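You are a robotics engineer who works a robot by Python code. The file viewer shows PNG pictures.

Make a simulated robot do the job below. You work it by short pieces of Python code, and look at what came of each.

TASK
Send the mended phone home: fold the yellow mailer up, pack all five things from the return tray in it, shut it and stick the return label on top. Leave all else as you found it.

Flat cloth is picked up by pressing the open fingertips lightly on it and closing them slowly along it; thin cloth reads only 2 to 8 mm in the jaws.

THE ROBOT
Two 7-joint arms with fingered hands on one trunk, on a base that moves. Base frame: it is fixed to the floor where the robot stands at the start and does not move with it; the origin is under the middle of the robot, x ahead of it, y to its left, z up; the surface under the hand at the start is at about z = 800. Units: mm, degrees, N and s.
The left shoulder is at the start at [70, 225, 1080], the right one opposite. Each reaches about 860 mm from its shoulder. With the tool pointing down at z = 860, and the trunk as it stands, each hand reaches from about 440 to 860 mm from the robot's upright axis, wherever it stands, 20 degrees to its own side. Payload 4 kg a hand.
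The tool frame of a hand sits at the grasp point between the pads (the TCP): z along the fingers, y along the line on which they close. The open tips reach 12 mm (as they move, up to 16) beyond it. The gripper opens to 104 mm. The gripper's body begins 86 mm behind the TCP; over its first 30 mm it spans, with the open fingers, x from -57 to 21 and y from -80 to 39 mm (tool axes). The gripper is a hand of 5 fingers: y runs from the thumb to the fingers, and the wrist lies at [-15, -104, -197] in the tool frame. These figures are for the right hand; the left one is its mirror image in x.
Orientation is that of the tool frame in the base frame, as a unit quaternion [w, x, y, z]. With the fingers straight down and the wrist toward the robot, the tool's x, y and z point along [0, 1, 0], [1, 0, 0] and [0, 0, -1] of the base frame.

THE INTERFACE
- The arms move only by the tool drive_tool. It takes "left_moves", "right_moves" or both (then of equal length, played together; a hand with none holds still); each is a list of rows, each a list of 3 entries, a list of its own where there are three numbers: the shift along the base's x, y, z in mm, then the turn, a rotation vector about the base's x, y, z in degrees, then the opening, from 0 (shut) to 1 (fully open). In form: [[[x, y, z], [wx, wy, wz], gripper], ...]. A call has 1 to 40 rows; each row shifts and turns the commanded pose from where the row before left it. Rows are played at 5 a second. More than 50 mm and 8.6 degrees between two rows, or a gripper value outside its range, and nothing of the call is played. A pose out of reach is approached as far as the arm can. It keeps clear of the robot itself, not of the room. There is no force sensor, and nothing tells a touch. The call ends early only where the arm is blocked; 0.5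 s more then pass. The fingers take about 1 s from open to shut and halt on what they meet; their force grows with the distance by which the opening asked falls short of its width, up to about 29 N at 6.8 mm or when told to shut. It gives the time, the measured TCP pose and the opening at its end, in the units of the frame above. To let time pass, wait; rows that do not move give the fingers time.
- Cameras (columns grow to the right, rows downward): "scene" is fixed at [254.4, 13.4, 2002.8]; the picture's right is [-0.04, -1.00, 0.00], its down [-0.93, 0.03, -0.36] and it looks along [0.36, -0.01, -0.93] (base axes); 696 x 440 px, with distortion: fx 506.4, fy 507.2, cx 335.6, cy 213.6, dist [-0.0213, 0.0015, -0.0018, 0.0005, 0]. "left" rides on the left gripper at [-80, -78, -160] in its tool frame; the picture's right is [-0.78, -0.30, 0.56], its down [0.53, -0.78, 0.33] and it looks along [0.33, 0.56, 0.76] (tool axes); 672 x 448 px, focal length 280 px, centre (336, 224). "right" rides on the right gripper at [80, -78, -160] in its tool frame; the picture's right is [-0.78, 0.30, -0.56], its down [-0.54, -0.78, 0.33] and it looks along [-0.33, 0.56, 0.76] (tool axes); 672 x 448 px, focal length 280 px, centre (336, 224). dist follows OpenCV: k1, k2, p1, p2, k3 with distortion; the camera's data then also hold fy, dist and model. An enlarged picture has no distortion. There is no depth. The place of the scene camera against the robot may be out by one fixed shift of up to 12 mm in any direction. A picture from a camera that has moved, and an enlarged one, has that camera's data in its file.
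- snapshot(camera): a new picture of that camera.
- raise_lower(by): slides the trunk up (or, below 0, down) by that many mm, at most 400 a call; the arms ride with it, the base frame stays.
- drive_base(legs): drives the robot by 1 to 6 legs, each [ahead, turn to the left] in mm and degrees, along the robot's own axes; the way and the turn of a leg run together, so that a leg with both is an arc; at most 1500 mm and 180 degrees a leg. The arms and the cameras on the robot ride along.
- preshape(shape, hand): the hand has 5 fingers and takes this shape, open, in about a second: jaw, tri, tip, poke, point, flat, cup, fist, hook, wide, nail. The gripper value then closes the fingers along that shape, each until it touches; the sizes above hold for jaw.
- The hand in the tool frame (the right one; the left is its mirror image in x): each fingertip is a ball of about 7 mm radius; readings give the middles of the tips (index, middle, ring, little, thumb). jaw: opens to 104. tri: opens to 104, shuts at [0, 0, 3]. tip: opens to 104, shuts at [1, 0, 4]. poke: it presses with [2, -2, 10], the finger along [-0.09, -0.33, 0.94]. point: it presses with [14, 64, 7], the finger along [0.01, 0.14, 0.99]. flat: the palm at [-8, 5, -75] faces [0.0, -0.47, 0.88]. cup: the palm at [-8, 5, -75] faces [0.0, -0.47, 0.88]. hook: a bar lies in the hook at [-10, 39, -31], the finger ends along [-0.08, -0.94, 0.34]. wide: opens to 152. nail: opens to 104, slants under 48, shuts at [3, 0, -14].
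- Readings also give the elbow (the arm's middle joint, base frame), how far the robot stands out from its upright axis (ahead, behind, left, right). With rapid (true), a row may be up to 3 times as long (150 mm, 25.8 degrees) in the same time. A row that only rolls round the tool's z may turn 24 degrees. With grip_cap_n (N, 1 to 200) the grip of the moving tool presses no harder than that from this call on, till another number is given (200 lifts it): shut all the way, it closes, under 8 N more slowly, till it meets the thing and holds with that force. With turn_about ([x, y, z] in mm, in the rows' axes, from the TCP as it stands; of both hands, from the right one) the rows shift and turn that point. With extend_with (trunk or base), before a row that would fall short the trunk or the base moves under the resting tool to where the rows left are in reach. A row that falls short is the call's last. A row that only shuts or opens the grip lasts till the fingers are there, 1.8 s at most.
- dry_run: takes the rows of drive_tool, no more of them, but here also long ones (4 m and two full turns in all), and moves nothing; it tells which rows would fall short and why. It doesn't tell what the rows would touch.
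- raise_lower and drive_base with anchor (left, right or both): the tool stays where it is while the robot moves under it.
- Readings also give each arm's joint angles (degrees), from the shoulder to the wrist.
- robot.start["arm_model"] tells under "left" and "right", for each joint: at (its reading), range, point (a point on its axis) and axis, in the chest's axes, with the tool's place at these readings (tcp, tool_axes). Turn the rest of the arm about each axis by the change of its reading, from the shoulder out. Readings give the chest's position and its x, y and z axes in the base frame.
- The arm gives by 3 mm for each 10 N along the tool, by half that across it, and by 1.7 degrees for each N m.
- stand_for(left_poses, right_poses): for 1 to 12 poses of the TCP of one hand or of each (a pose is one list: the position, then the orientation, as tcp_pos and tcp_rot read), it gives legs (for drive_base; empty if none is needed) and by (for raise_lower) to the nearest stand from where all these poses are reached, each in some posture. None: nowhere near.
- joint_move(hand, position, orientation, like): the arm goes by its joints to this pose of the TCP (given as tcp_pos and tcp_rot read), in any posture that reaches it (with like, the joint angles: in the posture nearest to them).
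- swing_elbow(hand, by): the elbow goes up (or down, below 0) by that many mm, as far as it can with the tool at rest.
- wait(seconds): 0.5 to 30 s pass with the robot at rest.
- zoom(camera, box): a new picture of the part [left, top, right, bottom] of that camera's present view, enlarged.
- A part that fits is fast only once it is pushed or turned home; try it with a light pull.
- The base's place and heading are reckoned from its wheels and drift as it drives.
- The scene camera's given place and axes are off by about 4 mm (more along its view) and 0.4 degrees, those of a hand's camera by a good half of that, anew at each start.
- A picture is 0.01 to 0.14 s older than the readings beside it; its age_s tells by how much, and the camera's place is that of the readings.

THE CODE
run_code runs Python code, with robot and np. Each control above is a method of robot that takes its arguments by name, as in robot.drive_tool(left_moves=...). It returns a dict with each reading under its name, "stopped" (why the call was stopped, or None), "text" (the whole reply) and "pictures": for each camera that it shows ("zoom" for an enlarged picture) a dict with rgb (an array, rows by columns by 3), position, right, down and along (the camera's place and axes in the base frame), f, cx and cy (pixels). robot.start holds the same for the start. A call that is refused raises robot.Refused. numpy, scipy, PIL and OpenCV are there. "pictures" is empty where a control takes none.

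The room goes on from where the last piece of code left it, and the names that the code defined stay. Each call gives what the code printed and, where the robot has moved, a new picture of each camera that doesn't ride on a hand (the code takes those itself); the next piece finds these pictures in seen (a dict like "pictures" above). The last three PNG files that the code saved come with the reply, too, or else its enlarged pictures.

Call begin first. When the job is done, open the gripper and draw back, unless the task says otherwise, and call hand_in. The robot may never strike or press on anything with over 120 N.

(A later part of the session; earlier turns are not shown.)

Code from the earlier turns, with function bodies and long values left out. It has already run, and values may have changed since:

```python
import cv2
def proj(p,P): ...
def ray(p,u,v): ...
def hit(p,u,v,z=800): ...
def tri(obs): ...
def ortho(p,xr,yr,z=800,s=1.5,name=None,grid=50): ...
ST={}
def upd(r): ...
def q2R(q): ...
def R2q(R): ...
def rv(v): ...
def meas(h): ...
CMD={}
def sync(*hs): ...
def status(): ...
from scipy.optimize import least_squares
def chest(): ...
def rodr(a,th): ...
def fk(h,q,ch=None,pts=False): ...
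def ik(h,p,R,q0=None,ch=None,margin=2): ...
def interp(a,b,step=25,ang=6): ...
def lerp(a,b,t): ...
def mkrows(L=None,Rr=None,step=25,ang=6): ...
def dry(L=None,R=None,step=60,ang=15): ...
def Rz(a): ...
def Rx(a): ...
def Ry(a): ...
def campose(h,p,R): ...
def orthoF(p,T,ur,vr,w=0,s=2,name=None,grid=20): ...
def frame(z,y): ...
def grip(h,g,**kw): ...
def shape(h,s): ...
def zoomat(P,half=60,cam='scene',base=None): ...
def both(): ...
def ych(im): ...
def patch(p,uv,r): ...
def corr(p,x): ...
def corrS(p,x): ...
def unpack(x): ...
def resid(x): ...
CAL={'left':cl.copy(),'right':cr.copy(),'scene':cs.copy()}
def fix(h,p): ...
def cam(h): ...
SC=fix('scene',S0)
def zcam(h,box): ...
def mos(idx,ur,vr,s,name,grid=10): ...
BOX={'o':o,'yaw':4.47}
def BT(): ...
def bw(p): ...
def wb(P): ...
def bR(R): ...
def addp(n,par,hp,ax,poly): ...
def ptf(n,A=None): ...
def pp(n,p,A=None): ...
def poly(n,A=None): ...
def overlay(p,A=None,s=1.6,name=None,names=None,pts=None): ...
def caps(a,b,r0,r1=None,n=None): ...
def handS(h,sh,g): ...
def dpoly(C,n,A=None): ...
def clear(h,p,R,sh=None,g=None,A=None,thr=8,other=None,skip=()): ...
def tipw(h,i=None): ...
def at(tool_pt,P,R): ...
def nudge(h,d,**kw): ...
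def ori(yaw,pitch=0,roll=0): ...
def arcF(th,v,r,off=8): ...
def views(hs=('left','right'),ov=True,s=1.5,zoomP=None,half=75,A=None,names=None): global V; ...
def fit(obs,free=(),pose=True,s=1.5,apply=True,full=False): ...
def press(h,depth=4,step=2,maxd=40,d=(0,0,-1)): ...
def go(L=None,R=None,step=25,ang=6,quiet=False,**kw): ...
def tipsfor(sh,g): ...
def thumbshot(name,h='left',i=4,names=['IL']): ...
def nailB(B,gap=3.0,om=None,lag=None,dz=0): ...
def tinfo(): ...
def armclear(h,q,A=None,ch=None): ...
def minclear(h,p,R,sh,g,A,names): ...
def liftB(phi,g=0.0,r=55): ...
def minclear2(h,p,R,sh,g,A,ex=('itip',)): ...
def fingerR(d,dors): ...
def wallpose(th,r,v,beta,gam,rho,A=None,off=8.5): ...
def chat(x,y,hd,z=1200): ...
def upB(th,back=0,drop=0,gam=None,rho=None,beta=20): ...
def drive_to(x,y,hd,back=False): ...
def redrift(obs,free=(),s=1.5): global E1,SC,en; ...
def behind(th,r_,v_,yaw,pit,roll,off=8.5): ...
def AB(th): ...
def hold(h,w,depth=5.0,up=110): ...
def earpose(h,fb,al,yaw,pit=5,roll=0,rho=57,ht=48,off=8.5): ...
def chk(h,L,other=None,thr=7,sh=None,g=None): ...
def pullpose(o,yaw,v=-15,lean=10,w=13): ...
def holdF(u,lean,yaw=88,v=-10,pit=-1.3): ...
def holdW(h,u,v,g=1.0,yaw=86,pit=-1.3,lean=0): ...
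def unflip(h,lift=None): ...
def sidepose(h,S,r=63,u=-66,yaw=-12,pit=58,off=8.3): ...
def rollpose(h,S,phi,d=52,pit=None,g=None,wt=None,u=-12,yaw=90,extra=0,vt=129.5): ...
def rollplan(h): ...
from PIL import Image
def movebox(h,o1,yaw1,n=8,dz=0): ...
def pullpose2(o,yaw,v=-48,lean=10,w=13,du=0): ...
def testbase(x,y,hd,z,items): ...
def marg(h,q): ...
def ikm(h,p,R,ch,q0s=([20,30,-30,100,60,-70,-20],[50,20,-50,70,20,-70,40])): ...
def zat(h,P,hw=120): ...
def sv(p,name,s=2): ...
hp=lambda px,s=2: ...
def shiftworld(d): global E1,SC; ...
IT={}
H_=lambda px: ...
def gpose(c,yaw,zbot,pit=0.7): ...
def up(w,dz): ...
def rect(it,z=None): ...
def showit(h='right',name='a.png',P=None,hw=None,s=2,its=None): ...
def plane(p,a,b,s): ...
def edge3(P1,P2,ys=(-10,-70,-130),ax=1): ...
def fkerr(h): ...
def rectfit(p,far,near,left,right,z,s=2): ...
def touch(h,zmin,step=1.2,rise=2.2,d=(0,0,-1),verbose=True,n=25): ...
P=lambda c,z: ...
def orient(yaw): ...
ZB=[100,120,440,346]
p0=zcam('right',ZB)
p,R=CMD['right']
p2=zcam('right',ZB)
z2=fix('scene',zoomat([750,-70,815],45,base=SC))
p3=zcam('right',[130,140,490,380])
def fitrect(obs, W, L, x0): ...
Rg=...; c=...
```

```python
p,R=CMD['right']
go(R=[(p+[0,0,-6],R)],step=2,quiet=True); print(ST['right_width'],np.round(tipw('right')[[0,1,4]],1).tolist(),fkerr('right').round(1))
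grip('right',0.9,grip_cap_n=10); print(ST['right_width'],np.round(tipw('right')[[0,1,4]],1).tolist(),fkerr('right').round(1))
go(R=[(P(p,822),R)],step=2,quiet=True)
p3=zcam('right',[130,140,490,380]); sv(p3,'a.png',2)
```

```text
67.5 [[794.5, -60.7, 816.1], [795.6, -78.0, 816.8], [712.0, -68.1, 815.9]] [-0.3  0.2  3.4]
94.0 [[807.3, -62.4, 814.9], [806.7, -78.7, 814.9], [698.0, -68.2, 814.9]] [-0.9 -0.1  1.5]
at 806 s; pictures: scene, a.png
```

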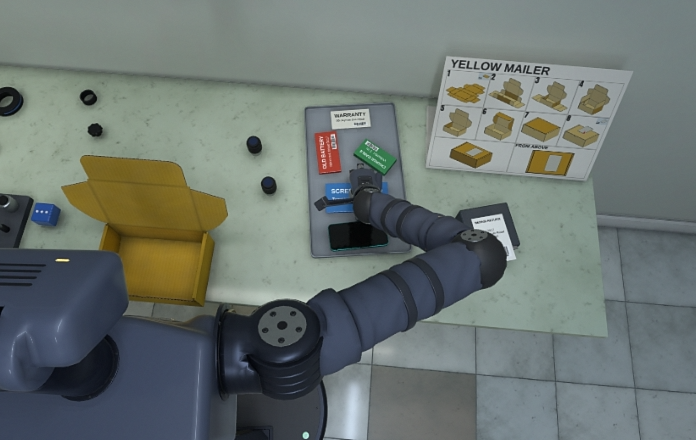

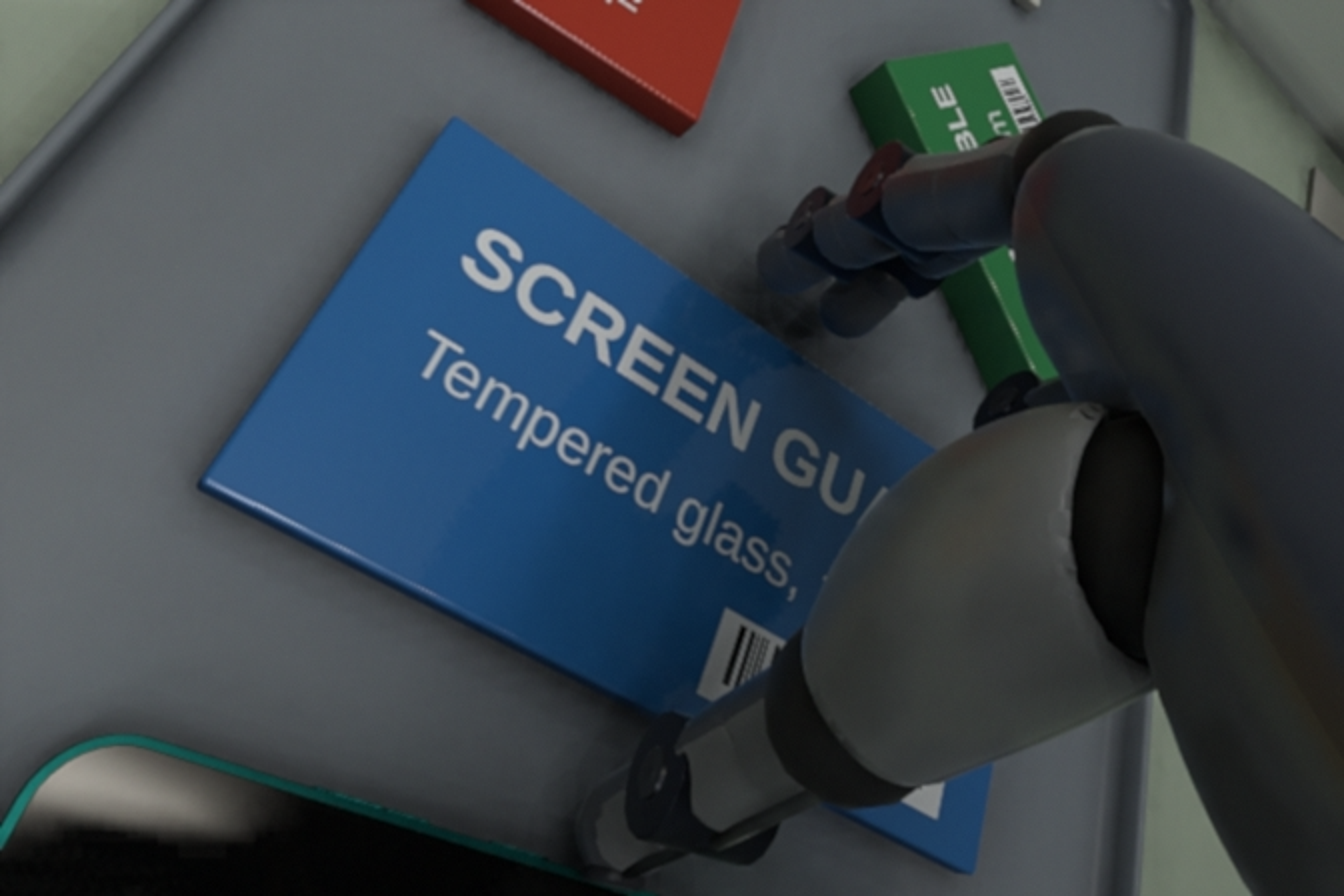

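```python
C=np.array([hit(p3,*hp(px),z=810.8) for px in ((455,117),(201,484),(974,869))]); print(C.round(1))
cg=(C[0]+C[2])/2; yg=np.degrees(np.arctan2(*(C[1]-C[2])[1::-1]))-90; print(cg,yg)
IT['gua'].update(c=cg,yaw=yg)
R=orient(yg); c0=cg+[-0.5,0,0]
def tl(tag=''): print(tag,'cmd z',round(CMD['right'][0][2],1),'w',ST['right_width'],np.round(tipw('right')[[0,1,4]],1).tolist(),fkerr('right').round(1))
go(R=[(P(c0,822),R,0.86)],quiet=True)
go(R=[(P(c0,813.2),R)],step=2,quiet=True); tl('down')
grip('right',0,grip_cap_n=8); tl('shut')
upd(robot.wait(seconds=1)); tl('wait')
p0=zcam('right',[130,140,490,380]); sv(p0,'a.png',2)
```

```text
[[ 795.1   10.2  810.8]
 [ 715.4   11.9  810.8]
 [ 713.3 -147.4  810.8]]
[754.2 -68.6 810.8] -0.7462408807409986
down cmd z 813.2 w 89.3 [[805.5, -60.3, 812.5], [803.4, -76.5, 812.0], [700.1, -67.6, 811.7]] [-0.3 -0.2  2.6]
shut cmd z 813.2 w 75.4 [[797.0, -59.8, 811.6], [796.9, -77.4, 811.7], [704.9, -68.3, 812.5]] [0.4 0.1 3.2]
wait cmd z 813.2 w 75.6 [[796.4, -59.8, 812.0], [796.2, -77.4, 812.1], [707.0, -68.5, 812.9]] [-0.2 -0.1  3.6]
at 812 s; pictures: scene, a.png
```

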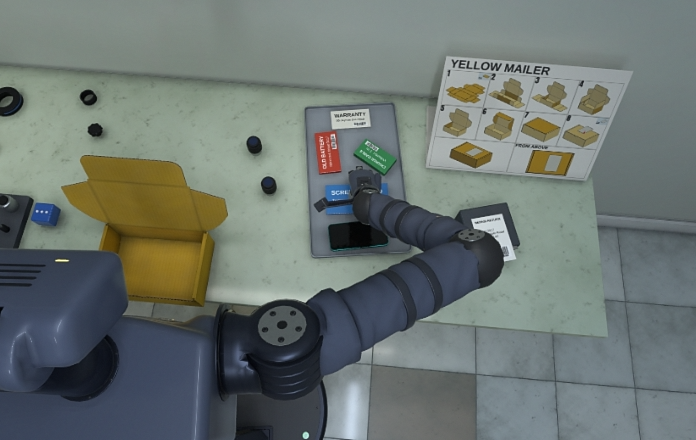

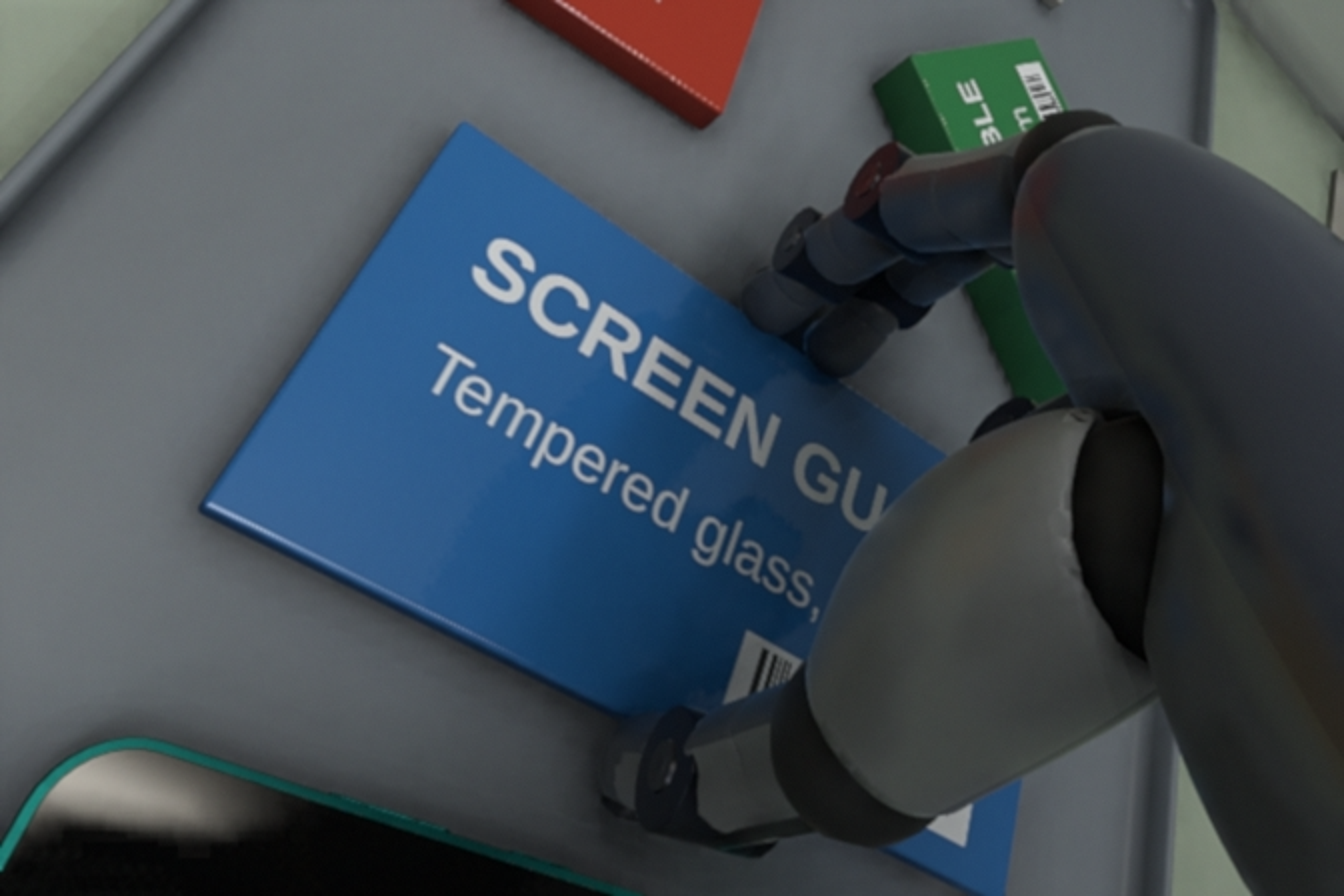

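```python
for dz in (2,2,3,5):
    nudge('right',np.array([0,0,float(dz)]),quiet=True); tl('up')
upd(robot.wait(seconds=2)); tl('wait')
p2=zcam('right',[130,140,490,380])
Image.fromarray(np.vstack([p0['rgb'],p2['rgb']])).resize((1008,1344)).save('a.png')
```

```text
up cmd z 815.2 w 73.8 [[797.1, -59.6, 813.8], [797.2, -77.4, 814.5], [709.0, -67.4, 814.1]] [ 0.4 -0.7  2.1]
up cmd z 817.2 w 61.8 [[791.1, -60.3, 815.4], [792.5, -76.9, 815.4], [715.8, -67.8, 816.3]] [ 1.3 -1.2  2.4]
up cmd z 820.2 w 61.7 [[790.1, -59.5, 815.7], [792.0, -77.0, 815.7], [715.4, -67.6, 816.9]] [-0.6  0.9  0.7]
up cmd z 825.2 w 61.7 [[791.1, -59.5, 822.1], [793.0, -76.9, 822.1], [716.4, -67.4, 823.3]] [-1.   0.4  0.9]
wait cmd z 825.2 w 61.7 [[791.5, -59.5, 822.0], [793.4, -76.9, 822.0], [716.8, -67.4, 823.2]] [-0.9  0.3  0.9]
at 819 s; pictures: scene, a.png
```

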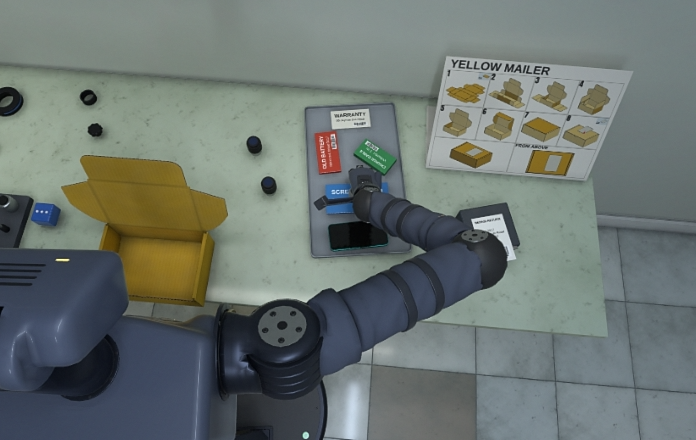

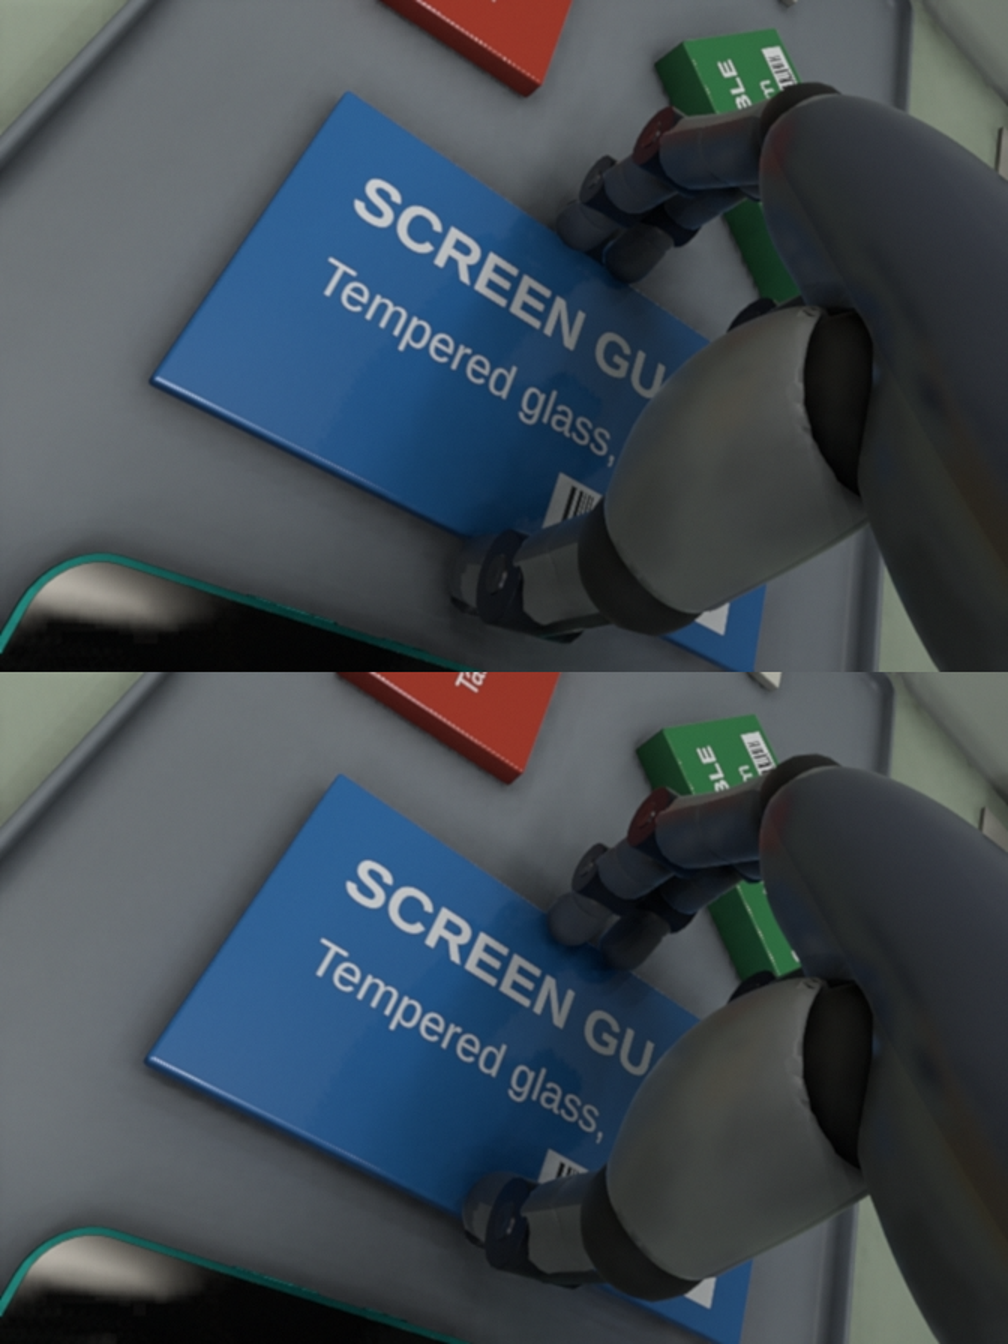

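```python
p0=p2
nudge('right',np.array([0,10,4.]),quiet=True); tl('side')
p2=zcam('right',[130,140,490,380])
Image.fromarray(np.vstack([p0['rgb'],p2['rgb']])).resize((1008,1344)).save('a.png')
p4=zcam('right',[300,200,390,260]); sv(p4,'b.png',2)
p5=zcam('right',[270,305,360,365]); sv(p5,'c.png',2)
print(upd(robot.wait(seconds=0.5))['text'])
```

```text
side cmd z 829.2 w 61.7 [[790.7, -50.1, 826.7], [792.6, -67.6, 826.8], [716.0, -58.2, 827.9]] [-0.5  0.4  1.1]
t: 824.3
left_tcp_pos: [383.7, 761.0, 1040.4]
left_tcp_rot: [0.001, 0.943, 0.332, 0.001]
left_width: 96.2
left_shape: jaw
left_fingertips: [[-6.4, 57.9, 2.4], [10.7, 59.0, 4.0], [27.3, 58.3, 0.8], [42.5, 55.5, -17.9], [-0.3, -60.2, 1.6]]
left_joint angles: [54.6, 143.2, -101.5, 123.8, 148.5, -49.9, -110.8]
left_elbow: [128.9, 738.5, 1446.1]
right_tcp_pos: [753.1, -59.2, 829.6]
right_tcp_rot: [0.006, 0.712, 0.703, 0.002]
right_width: 61.7
right_shape: tri
right_fingertips: [[8.6, 36.5, 4.0], [-8.8, 38.6, 4.1], [-24.8, -4.7, -65.8], [-36.7, -6.1, -71.2], [-0.3, -38.1, 2.1]]
right_joint angles: [64.1, 65.7, -109.4, 100.0, 16.0, -33.4, 84.4]
right_elbow: [463.9, -221.1, 1228.2]
trunk travel left (down, up): [-798.0, 142.0]
robot x, y, heading: [262.6, 300.0, -0.6]
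stands out: [562.0, 270.0, 616.0, 590.0]
chest position: [263.1, 297.8, 1301.5]
chest axes: [[1.0, -0.0071, -0.0001], [0.0071, 1.0, 0.0], [0.0001, 0.0, 1.0]]
at 824 s; pictures: scene, a.png, b.png, c.png
```

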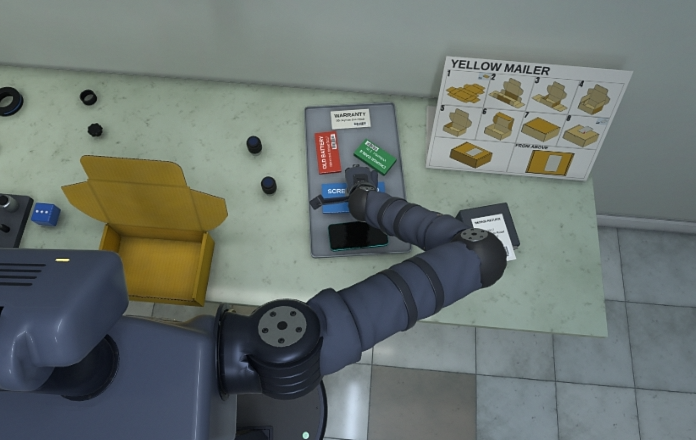

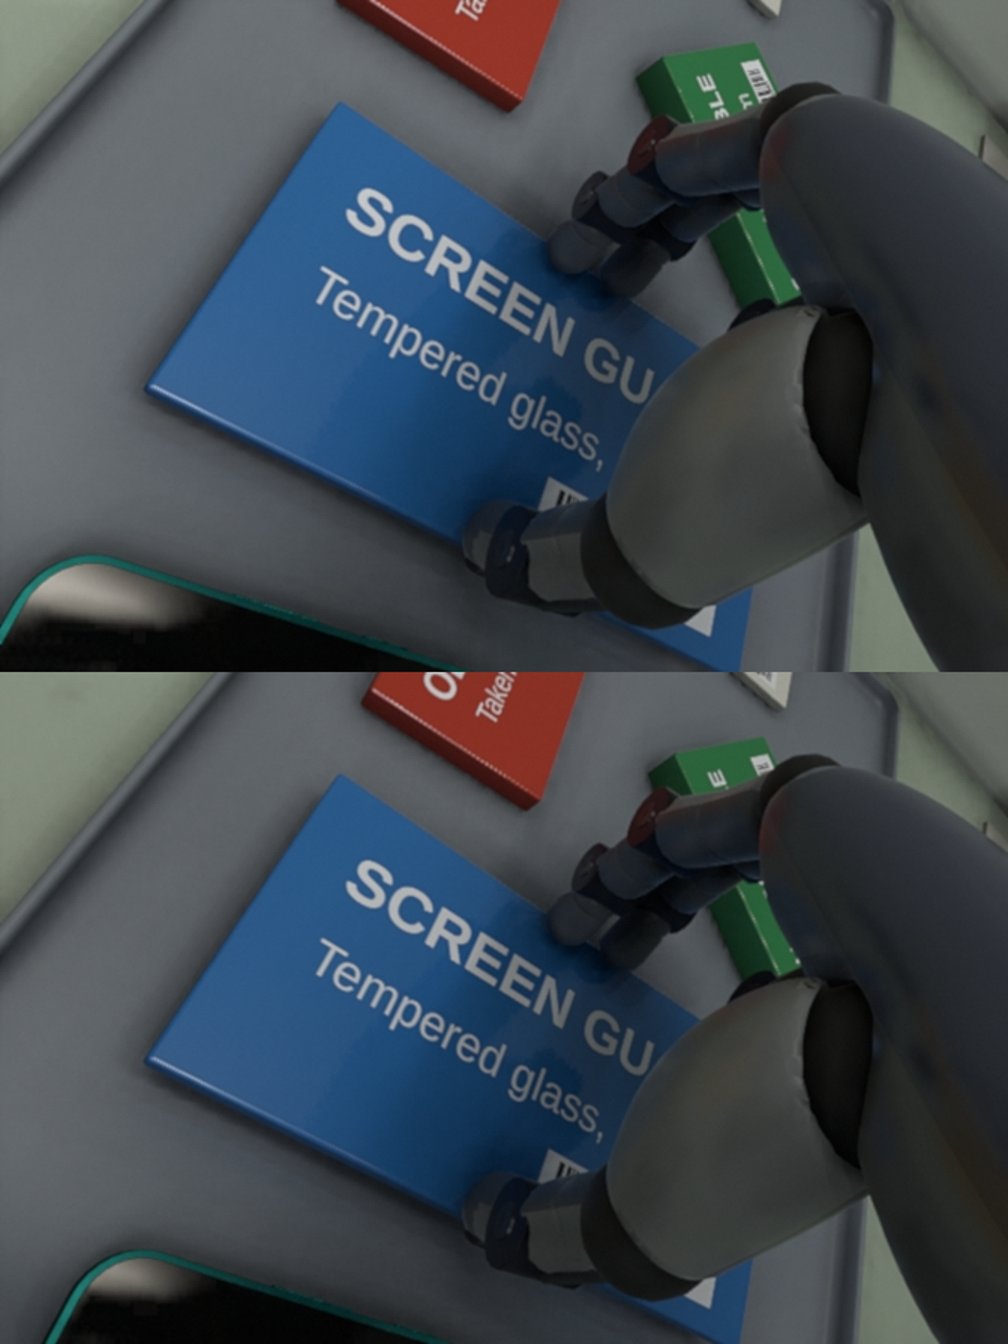

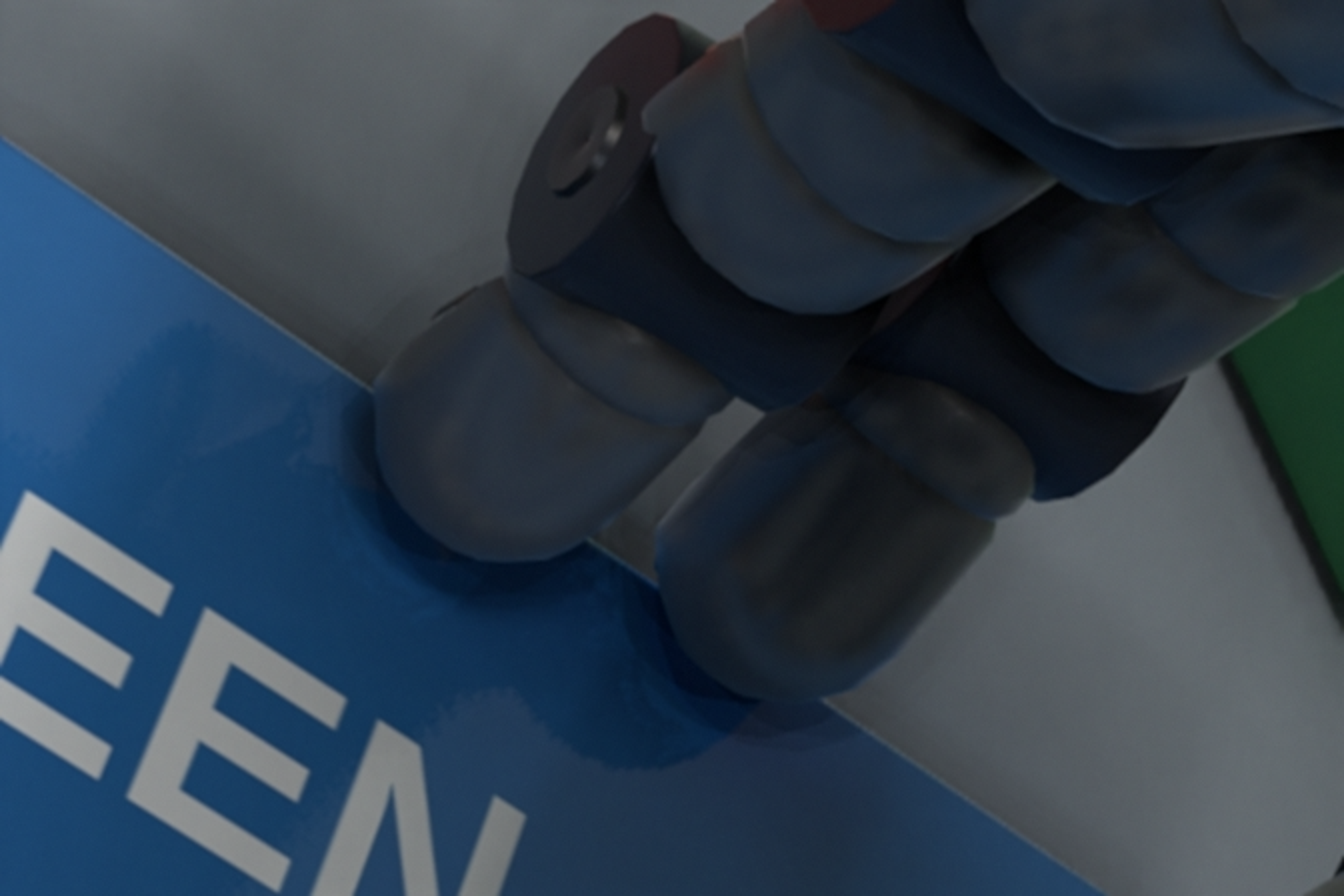

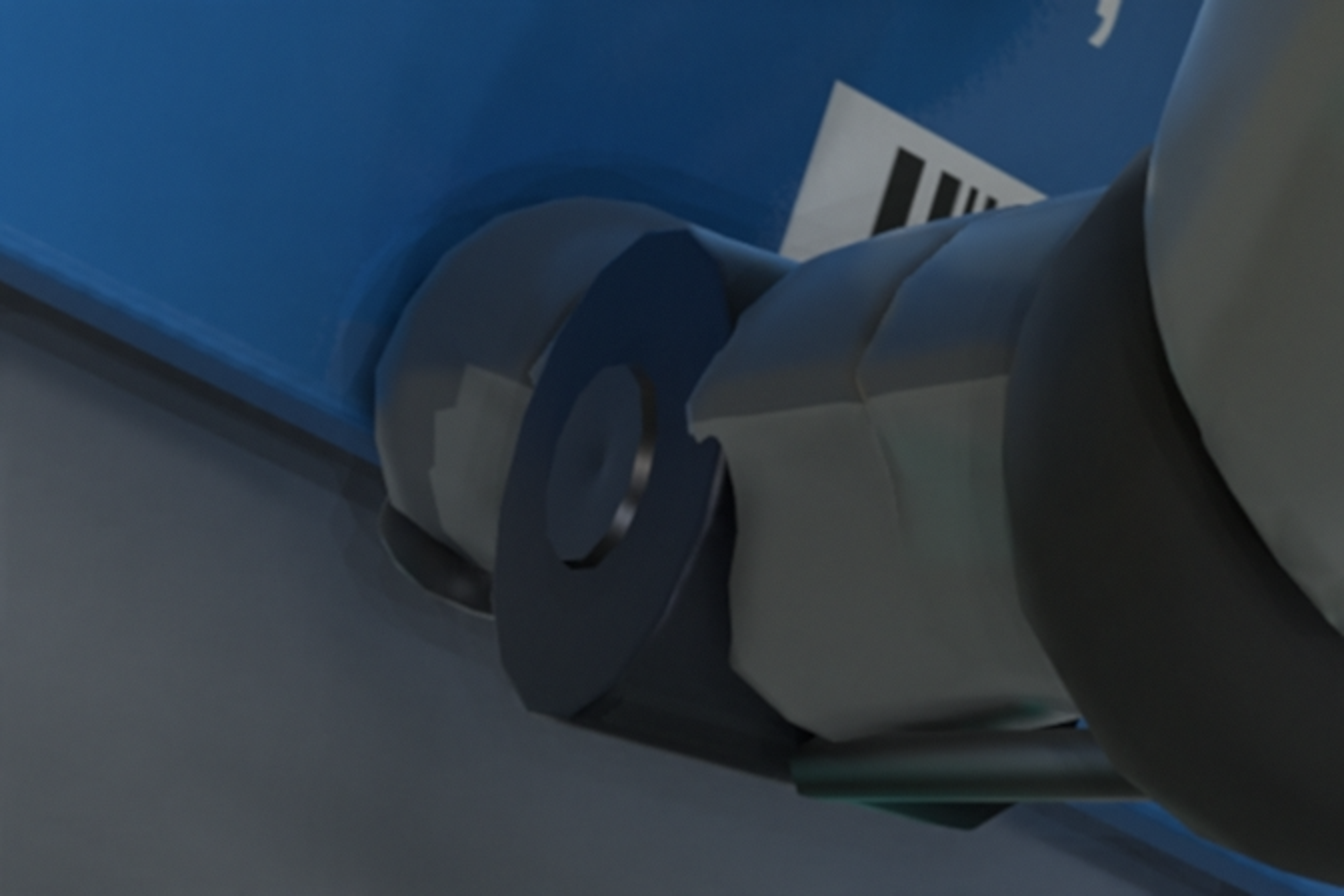

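```python
p,R=CMD['right']
Rb=orient(BOX['yaw']+(0))
pl=(P(bw([-2,0,0]),813),Rb)
path=[(P(p,845),R),(np.array([680,0,870.]),R),(np.array([650,90,895.]),R),(bw([5,-215,112]),Rb)]
dry(R=path+[up(pl,103),pl])
for w in path:
    go(R=[w],step=9,ang=2,quiet=True); tl()
    if ST['right_width']<50: break
p2=zcam('right',[130,140,490,380]); sv(p2,'a.png',1.5)
```

```text
14 every row is in reach
right fingertips at the last pose, as now bent (base frame): [[622.0, 423.0, 810.0], [623.0, 405.0, 810.0], [578.0, 395.0, 879.0], [574.0, 383.0, 884.0], [548.0, 423.0, 811.0]]
 cmd z 845.0 w 61.7 [[788.8, -50.7, 841.8], [790.7, -68.2, 841.8], [714.1, -58.8, 843.0]] [-1.6 -0.3  1.1]
 cmd z 870.0 w 61.7 [[716.8, 8.4, 869.5], [718.6, -9.1, 869.5], [642.0, 0.5, 870.4]] [-0.7  0.9  1. ]
 cmd z 895.0 w 61.7 [[686.8, 97.9, 894.1], [688.7, 80.4, 894.2], [612.1, 89.8, 895.1]] [0.3 0.9 1.6]
 cmd z 914.8 w 61.7 [[604.8, 207.1, 914.1], [604.8, 189.6, 914.1], [529.7, 207.3, 915.2]] [1.5 0.7 1.5]
at 836 s; pictures: scene, a.png
```

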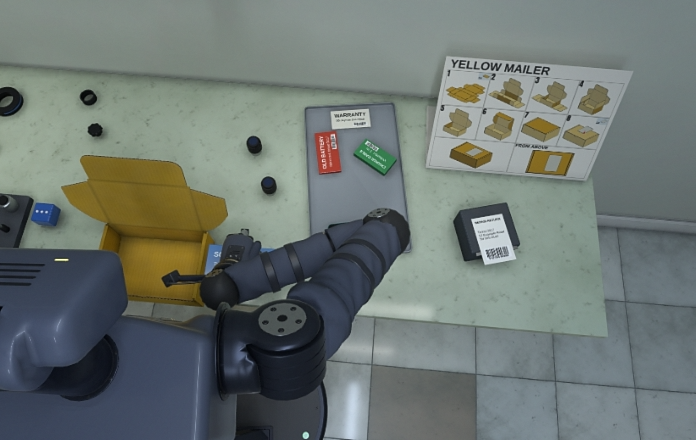

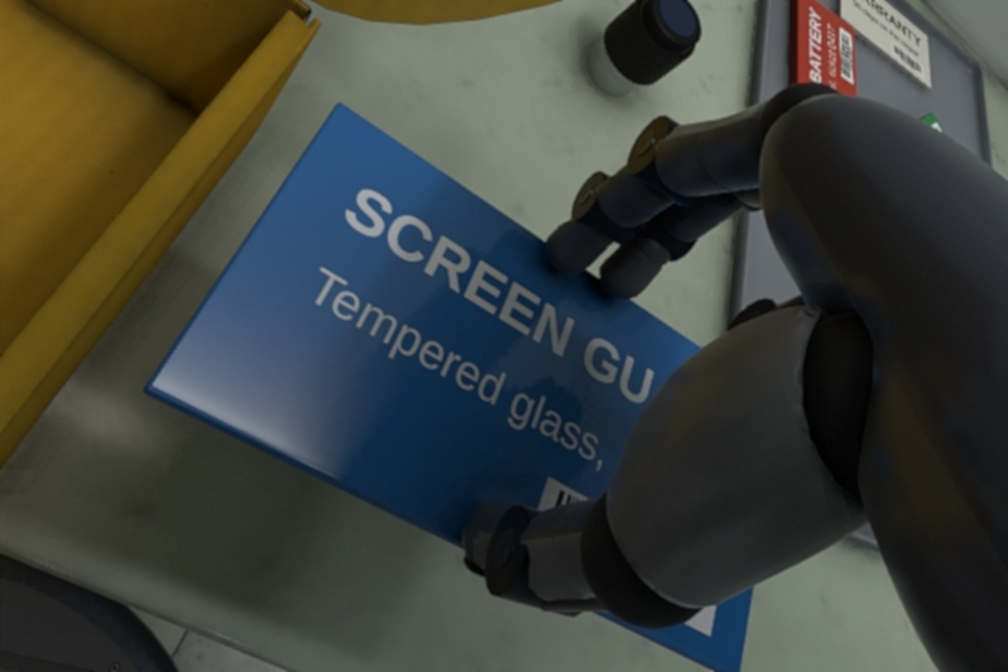

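```python
go(R=[(P(bw([0,0,0]),914.8),Rb)],step=9,ang=2,quiet=True); tl()
go(R=[(P(bw([0,0,0]),870),Rb)],step=7,quiet=True); tl()
status()
views(hs=('right',),zoomP=False)
```

```text
cmd z 914.8 w 61.7 [[625.3, 422.2, 912.5], [625.3, 404.7, 912.5], [550.2, 422.2, 913.7]] [1.1 1.  1.4]
 cmd z 870.0 w 61.7 [[626.3, 422.0, 867.5], [626.3, 404.5, 867.4], [551.2, 422.0, 868.6]] [ 0.9  0.5 -0.3]
left p [ 383.6  762.  1040.1] err [0.2 0.7 0. ] rot err [-0.1 -0.1  0. ] w 96.2 jaw q [  54.6  143.1 -101.7  123.8  148.4  -49.7 -110.8] elb [ 127.   736.  1444.1]
right p [589.  417.8 871.1] err [ 1.4 -0.3  1.1] rot err [-0.   0.1  0.3] w 61.7 tri q [  35.2   -3.3  -92.7   99.9   -1.9 -107.3   97.4] elb [ 522.1  111.5 1032.6]
t 845.1 stopped None base [262.6, 300.0, -0.6] chest [263.6, 298.4, 1301.2]
at 845 s; pictures: scene, right.png
```

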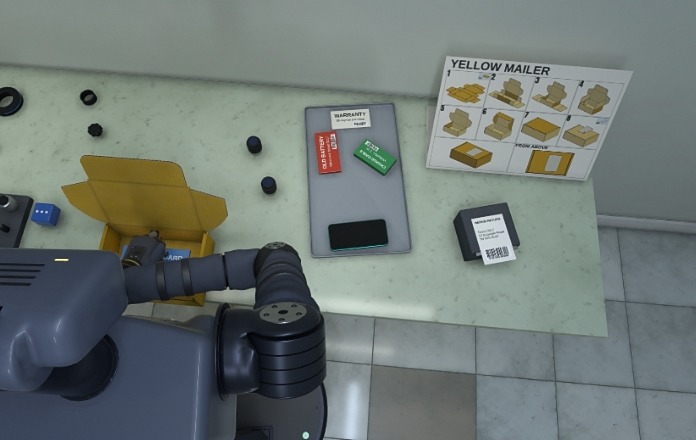

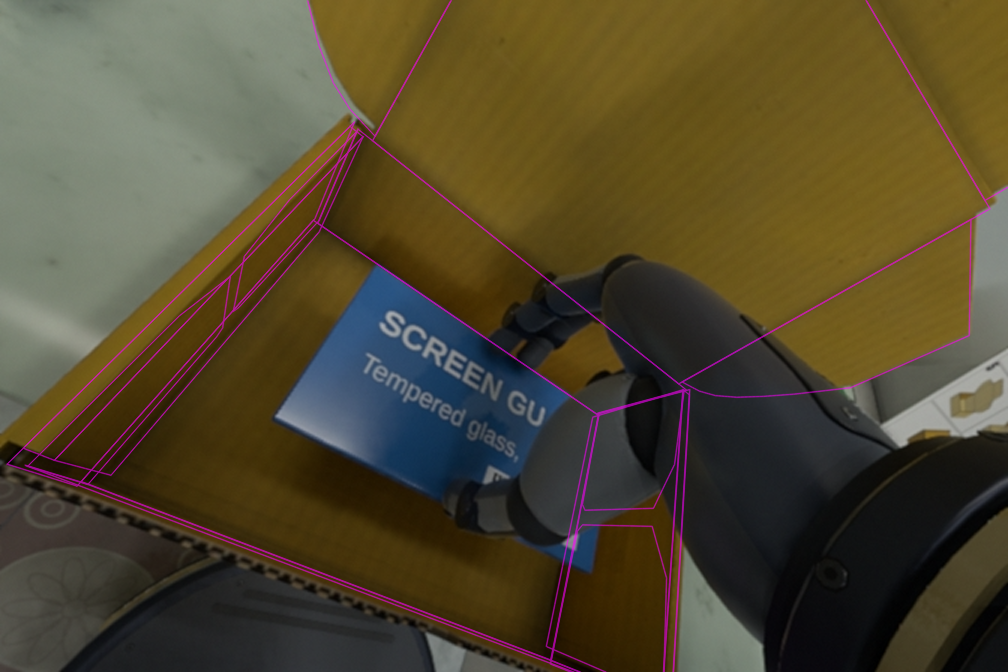

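```python
BOX['o']=BOX['o']+[-0.5,2,0]
cp=bw([0,0,0])
go(R=[(P(cp,824),Rb)],step=6,quiet=True); tl()
touch('right',814,rise=1.6)
tl()
go(R=[(CMD['right'][0]+[0,0,1],Rb)],quiet=True)
grip('right',0.82,grip_cap_n=10); tl()
go(R=[(P(cp,850),Rb),(P(cp,910),Rb,0.75)],step=12,quiet=True)
views(hs=('right',),zoomP=False)
```

```text
cmd z 824.0 w 61.7 [[624.9, 423.4, 823.0], [624.9, 405.9, 822.9], [549.8, 423.4, 824.1]] [ 0.7 -1.3  0.1]
touch [(824.0, 1.4), (822.8, 0.6), (821.6, 0.2), (820.4, 0.3), (819.2, 1.3), (818.0, 0.9), (816.8, 2.0), (815.6, 3.1)] tips [[626.0, 423.2, 815.1], [626.0, 405.7, 815.0], [550.9, 423.2, 816.4]]
 cmd z 815.6 w 61.7 [[626.0, 423.2, 815.1], [626.0, 405.7, 815.0], [550.9, 423.2, 816.4]] [ 0.8 -0.1  2.9]
 cmd z 816.6 w 85.4 [[640.2, 423.7, 813.6], [638.4, 405.0, 812.5], [538.8, 426.1, 812.7]] [ 0.9 -0.8 -0.9]
at 857 s; pictures: scene, right.png
```

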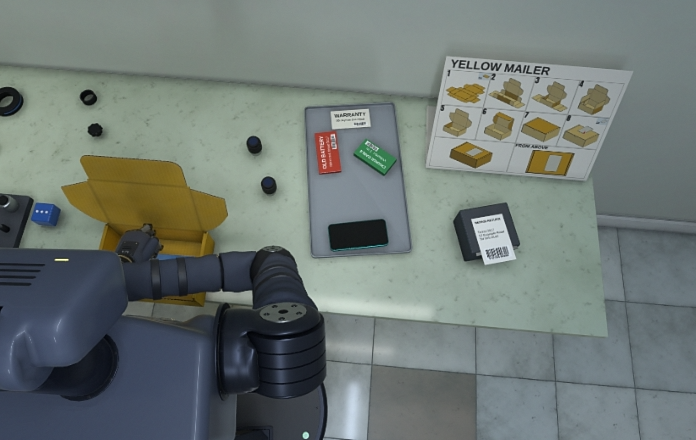

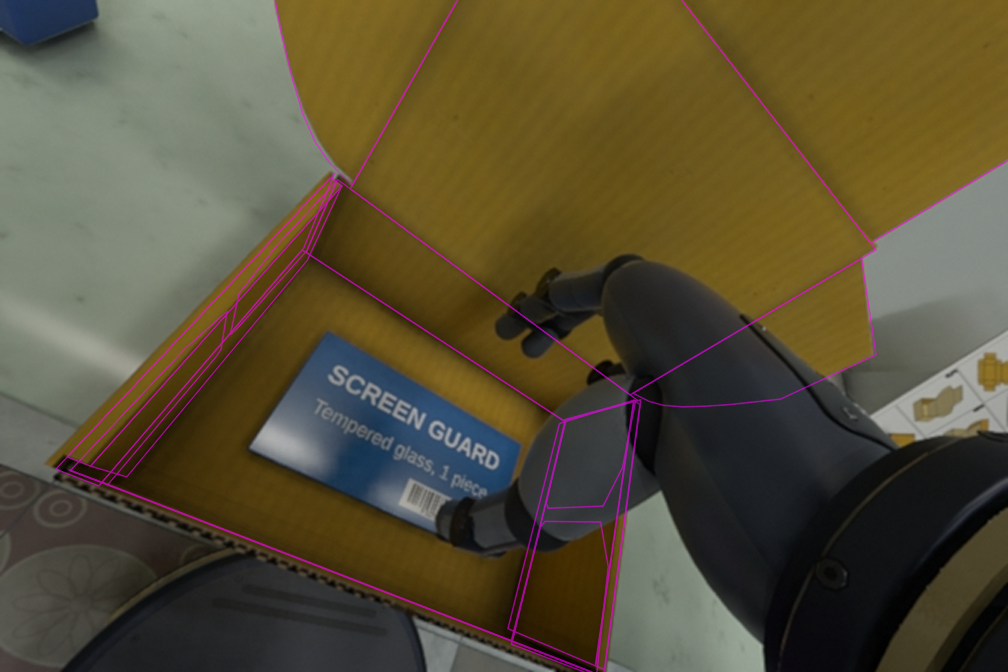

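```python
def back_to_tray(tgt,R,g):
    go(R=[(bw([5,-215,112]),Rb),(np.array([660,70,905.]),orient(0)),(tgt,R,g)],step=22,quiet=True)
it=IT['pho']; R=orient(it['yaw'])
back_to_tray(P(it['c']+[20,0,0],850),R,0.88)
p1=zcam('right',[100,170,460,410]); sv(p1,'a.png',2)
print(np.round(tipw('right')[[0,1,4]],1).tolist())
```

```text
[[727.9, -56.8, 848.0], [728.2, -74.8, 847.6], [621.1, -73.0, 848.2]]
at 864 s; pictures: scene, a.png
```

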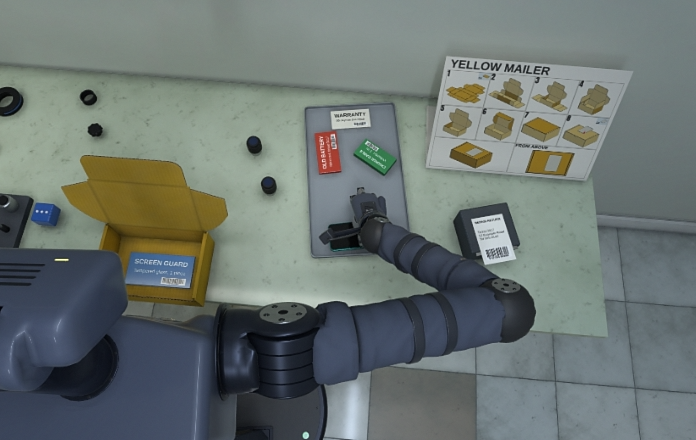

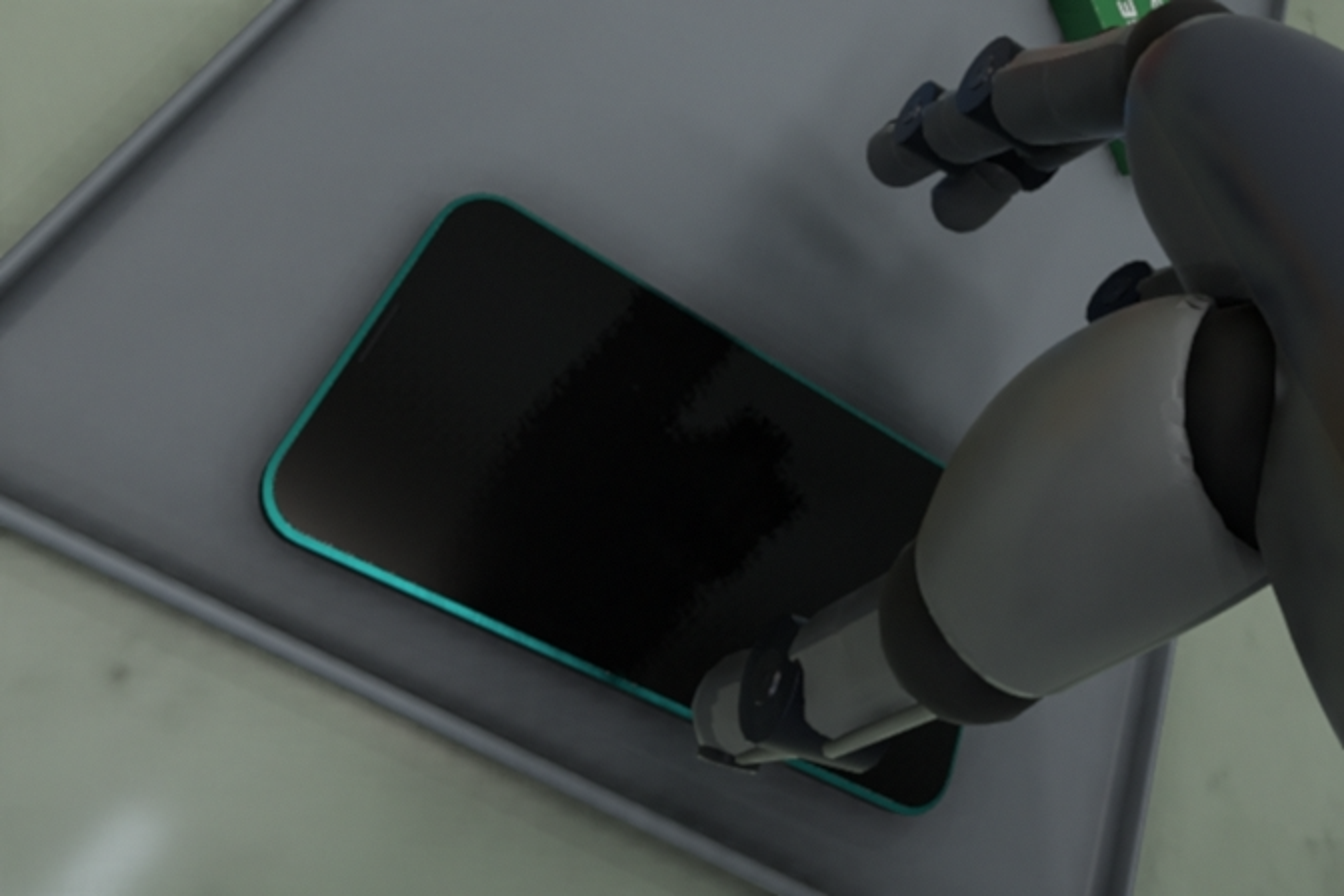

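```python
a=rectfit(p1,[(515,203),(940,463)],[(305,553),(890,809)],[(440,215),(272,462)],[(961,735),(950,790)],813.5); print(a)
print('near edge',hit(p1,*hp((640,700)),z=813.5).round(1),'rim in',hit(p1,*hp((600,786)),z=814).round(1),'rim out',hit(p1,*hp((600,815)),z=814).round(1))
IT['pho'].update(a); it=IT['pho']; R=orient(it['yaw']); ex=Rz(it['yaw'])@np.array([1.,0,0])
Tn=np.array(ST['right_fingertips'][4]); print(Tn)
cth=it['c']-ex*(it['W']/2+5.7); c0=cth+ex*53.5; print(cth,c0)
go(R=[(P(c0,830),R)],step=8,quiet=True); tl()
d=(cth-tipw('right')[4])@ex; print('corr',d); c0=c0+ex*d*0.6
go(R=[(P(c0,824),R)],step=3,quiet=True); tl()
touch('right',812.5,rise=1.8); tl()
p=showit(hw=170,its=['pho'])
```

```text
{'c': array([652.5, -66.6, 813.5]), 'L': np.float64(145.87229229381177), 'W': np.float64(70.23517689682522), 'yaw': np.float64(3.686074724203707)}
near edge [617.5 -70.5 813.5] rim in [602.9 -70.4 814. ] rim out [599.2 -72.7 814. ]
[ -0.2 -54.1   2.7]
[611.8 -69.2 813.5] [665.2 -65.8 813.5]
 cmd z 830.0 w 90.8 [[717.2, -54.5, 827.1], [717.5, -72.5, 826.7], [610.4, -70.7, 827.3]] [-0.  -1.4  1.7]
corr 1.4984186061104194
 cmd z 824.0 w 90.8 [[719.7, -53.4, 823.0], [720.0, -71.4, 822.6], [612.9, -69.6, 823.2]] [ 1.1 -0.7  2.1]
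touch [(824.0, 2.2), (822.8, 1.1), (821.6, 1.5), (820.4, 1.2), (819.2, 2.4), (818.0, 3.4), (816.8, 3.8)] tips [[720.9, -52.9, 816.7], [721.3, -71.0, 816.5], [612.3, -70.1, 818.3]]
 cmd z 816.8 w 90.0 [[720.9, -52.9, 816.7], [721.3, -71.0, 816.5], [612.3, -70.1, 818.3]] [ 1.6 -0.3  3.8]
at 872 s; pictures: scene, a.png
```

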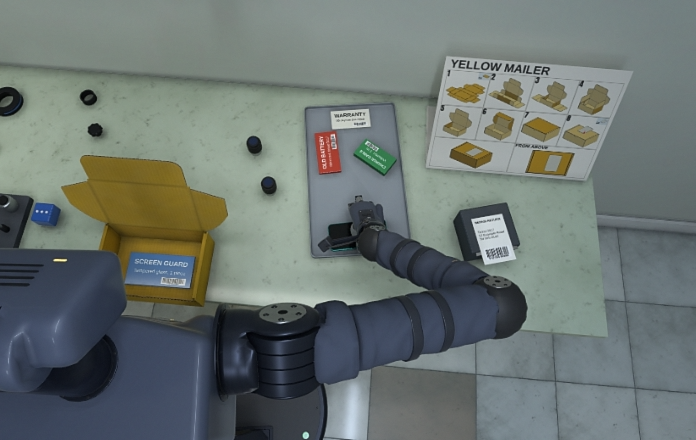

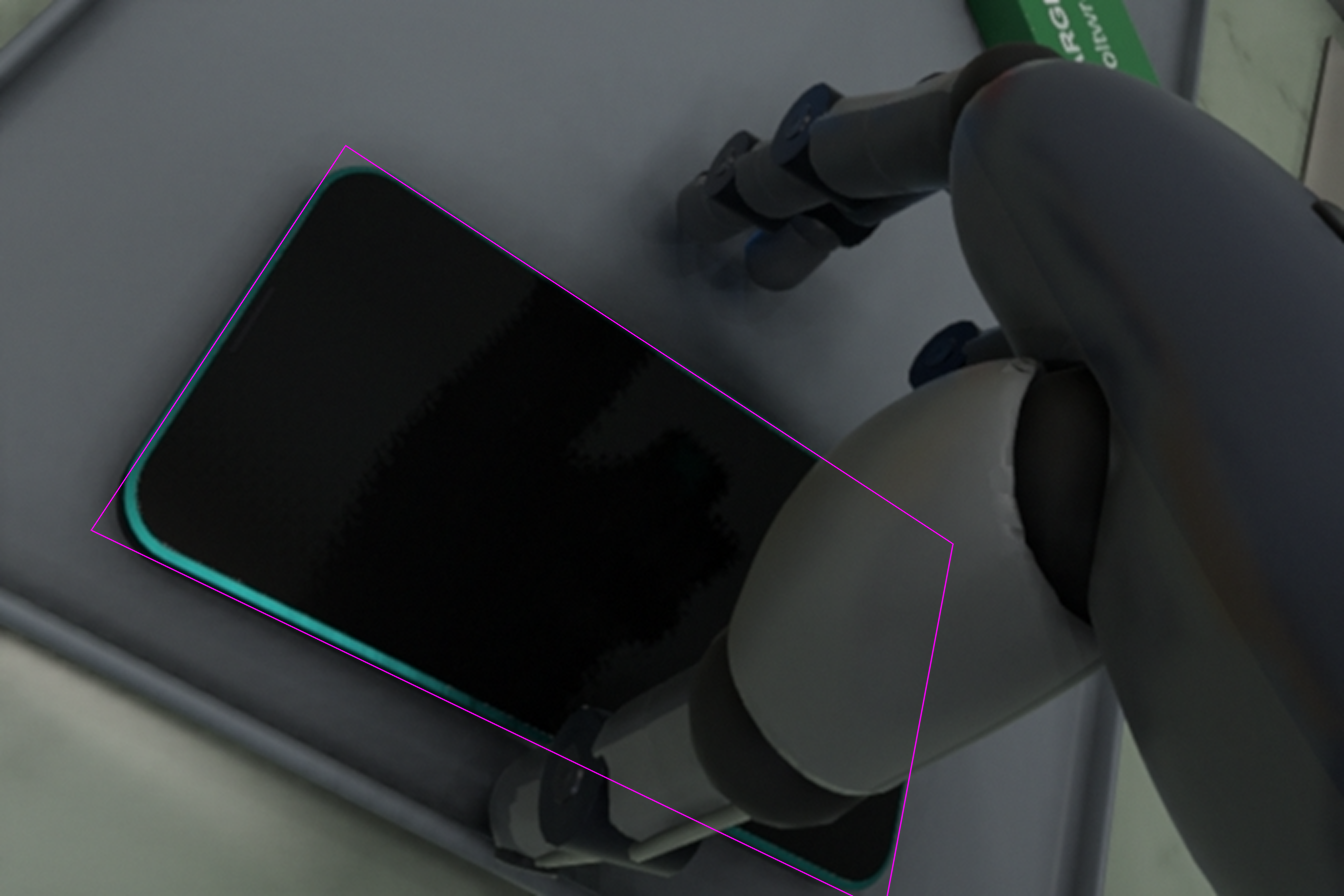

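```python
def drawtips(p,name,s=2,h='right'):
    im=cv2.resize(p['rgb'],None,fx=s,fy=s,interpolation=cv2.INTER_CUBIC)
    im=np.clip(im.astype(float)*1.6,0,255).astype(np.uint8)
    for t in tipw(h)[[0,1,4]]:
        uv=(proj(p,t)[0]+0.5)*s-0.5; d=t-p['position']; e1=np.cross(d,[1,0,0]); e1/=np.linalg.norm(e1); e2=np.cross(d,e1); e2/=np.linalg.norm(e2)
        Q=np.array([t+7*(np.cos(a)*e1+np.sin(a)*e2) for a in np.linspace(0,6.283,30)]); uv=(proj(p,Q)+0.5)*s-0.5
        cv2.polylines(im,[np.round(uv*8).astype(np.int32)],True,(255,0,255),1,cv2.LINE_AA,3)
    Image.fromarray(im).save(name)
pz=zcam('right',[240,190,510,370]); drawtips(pz,'a.png')
print(CAL)
```

```text
{'left': array([ 0.4, -1.2,  3.2, -0.2, -0. , -0. ]), 'right': array([ 0.4, -0.7,  0.3, -0.3,  0.1, -0.2]), 'scene': array([ 0. , -3.9, -6.3, -0.2,  0. , -0.5])}
at 874 s; pictures: a.png
```

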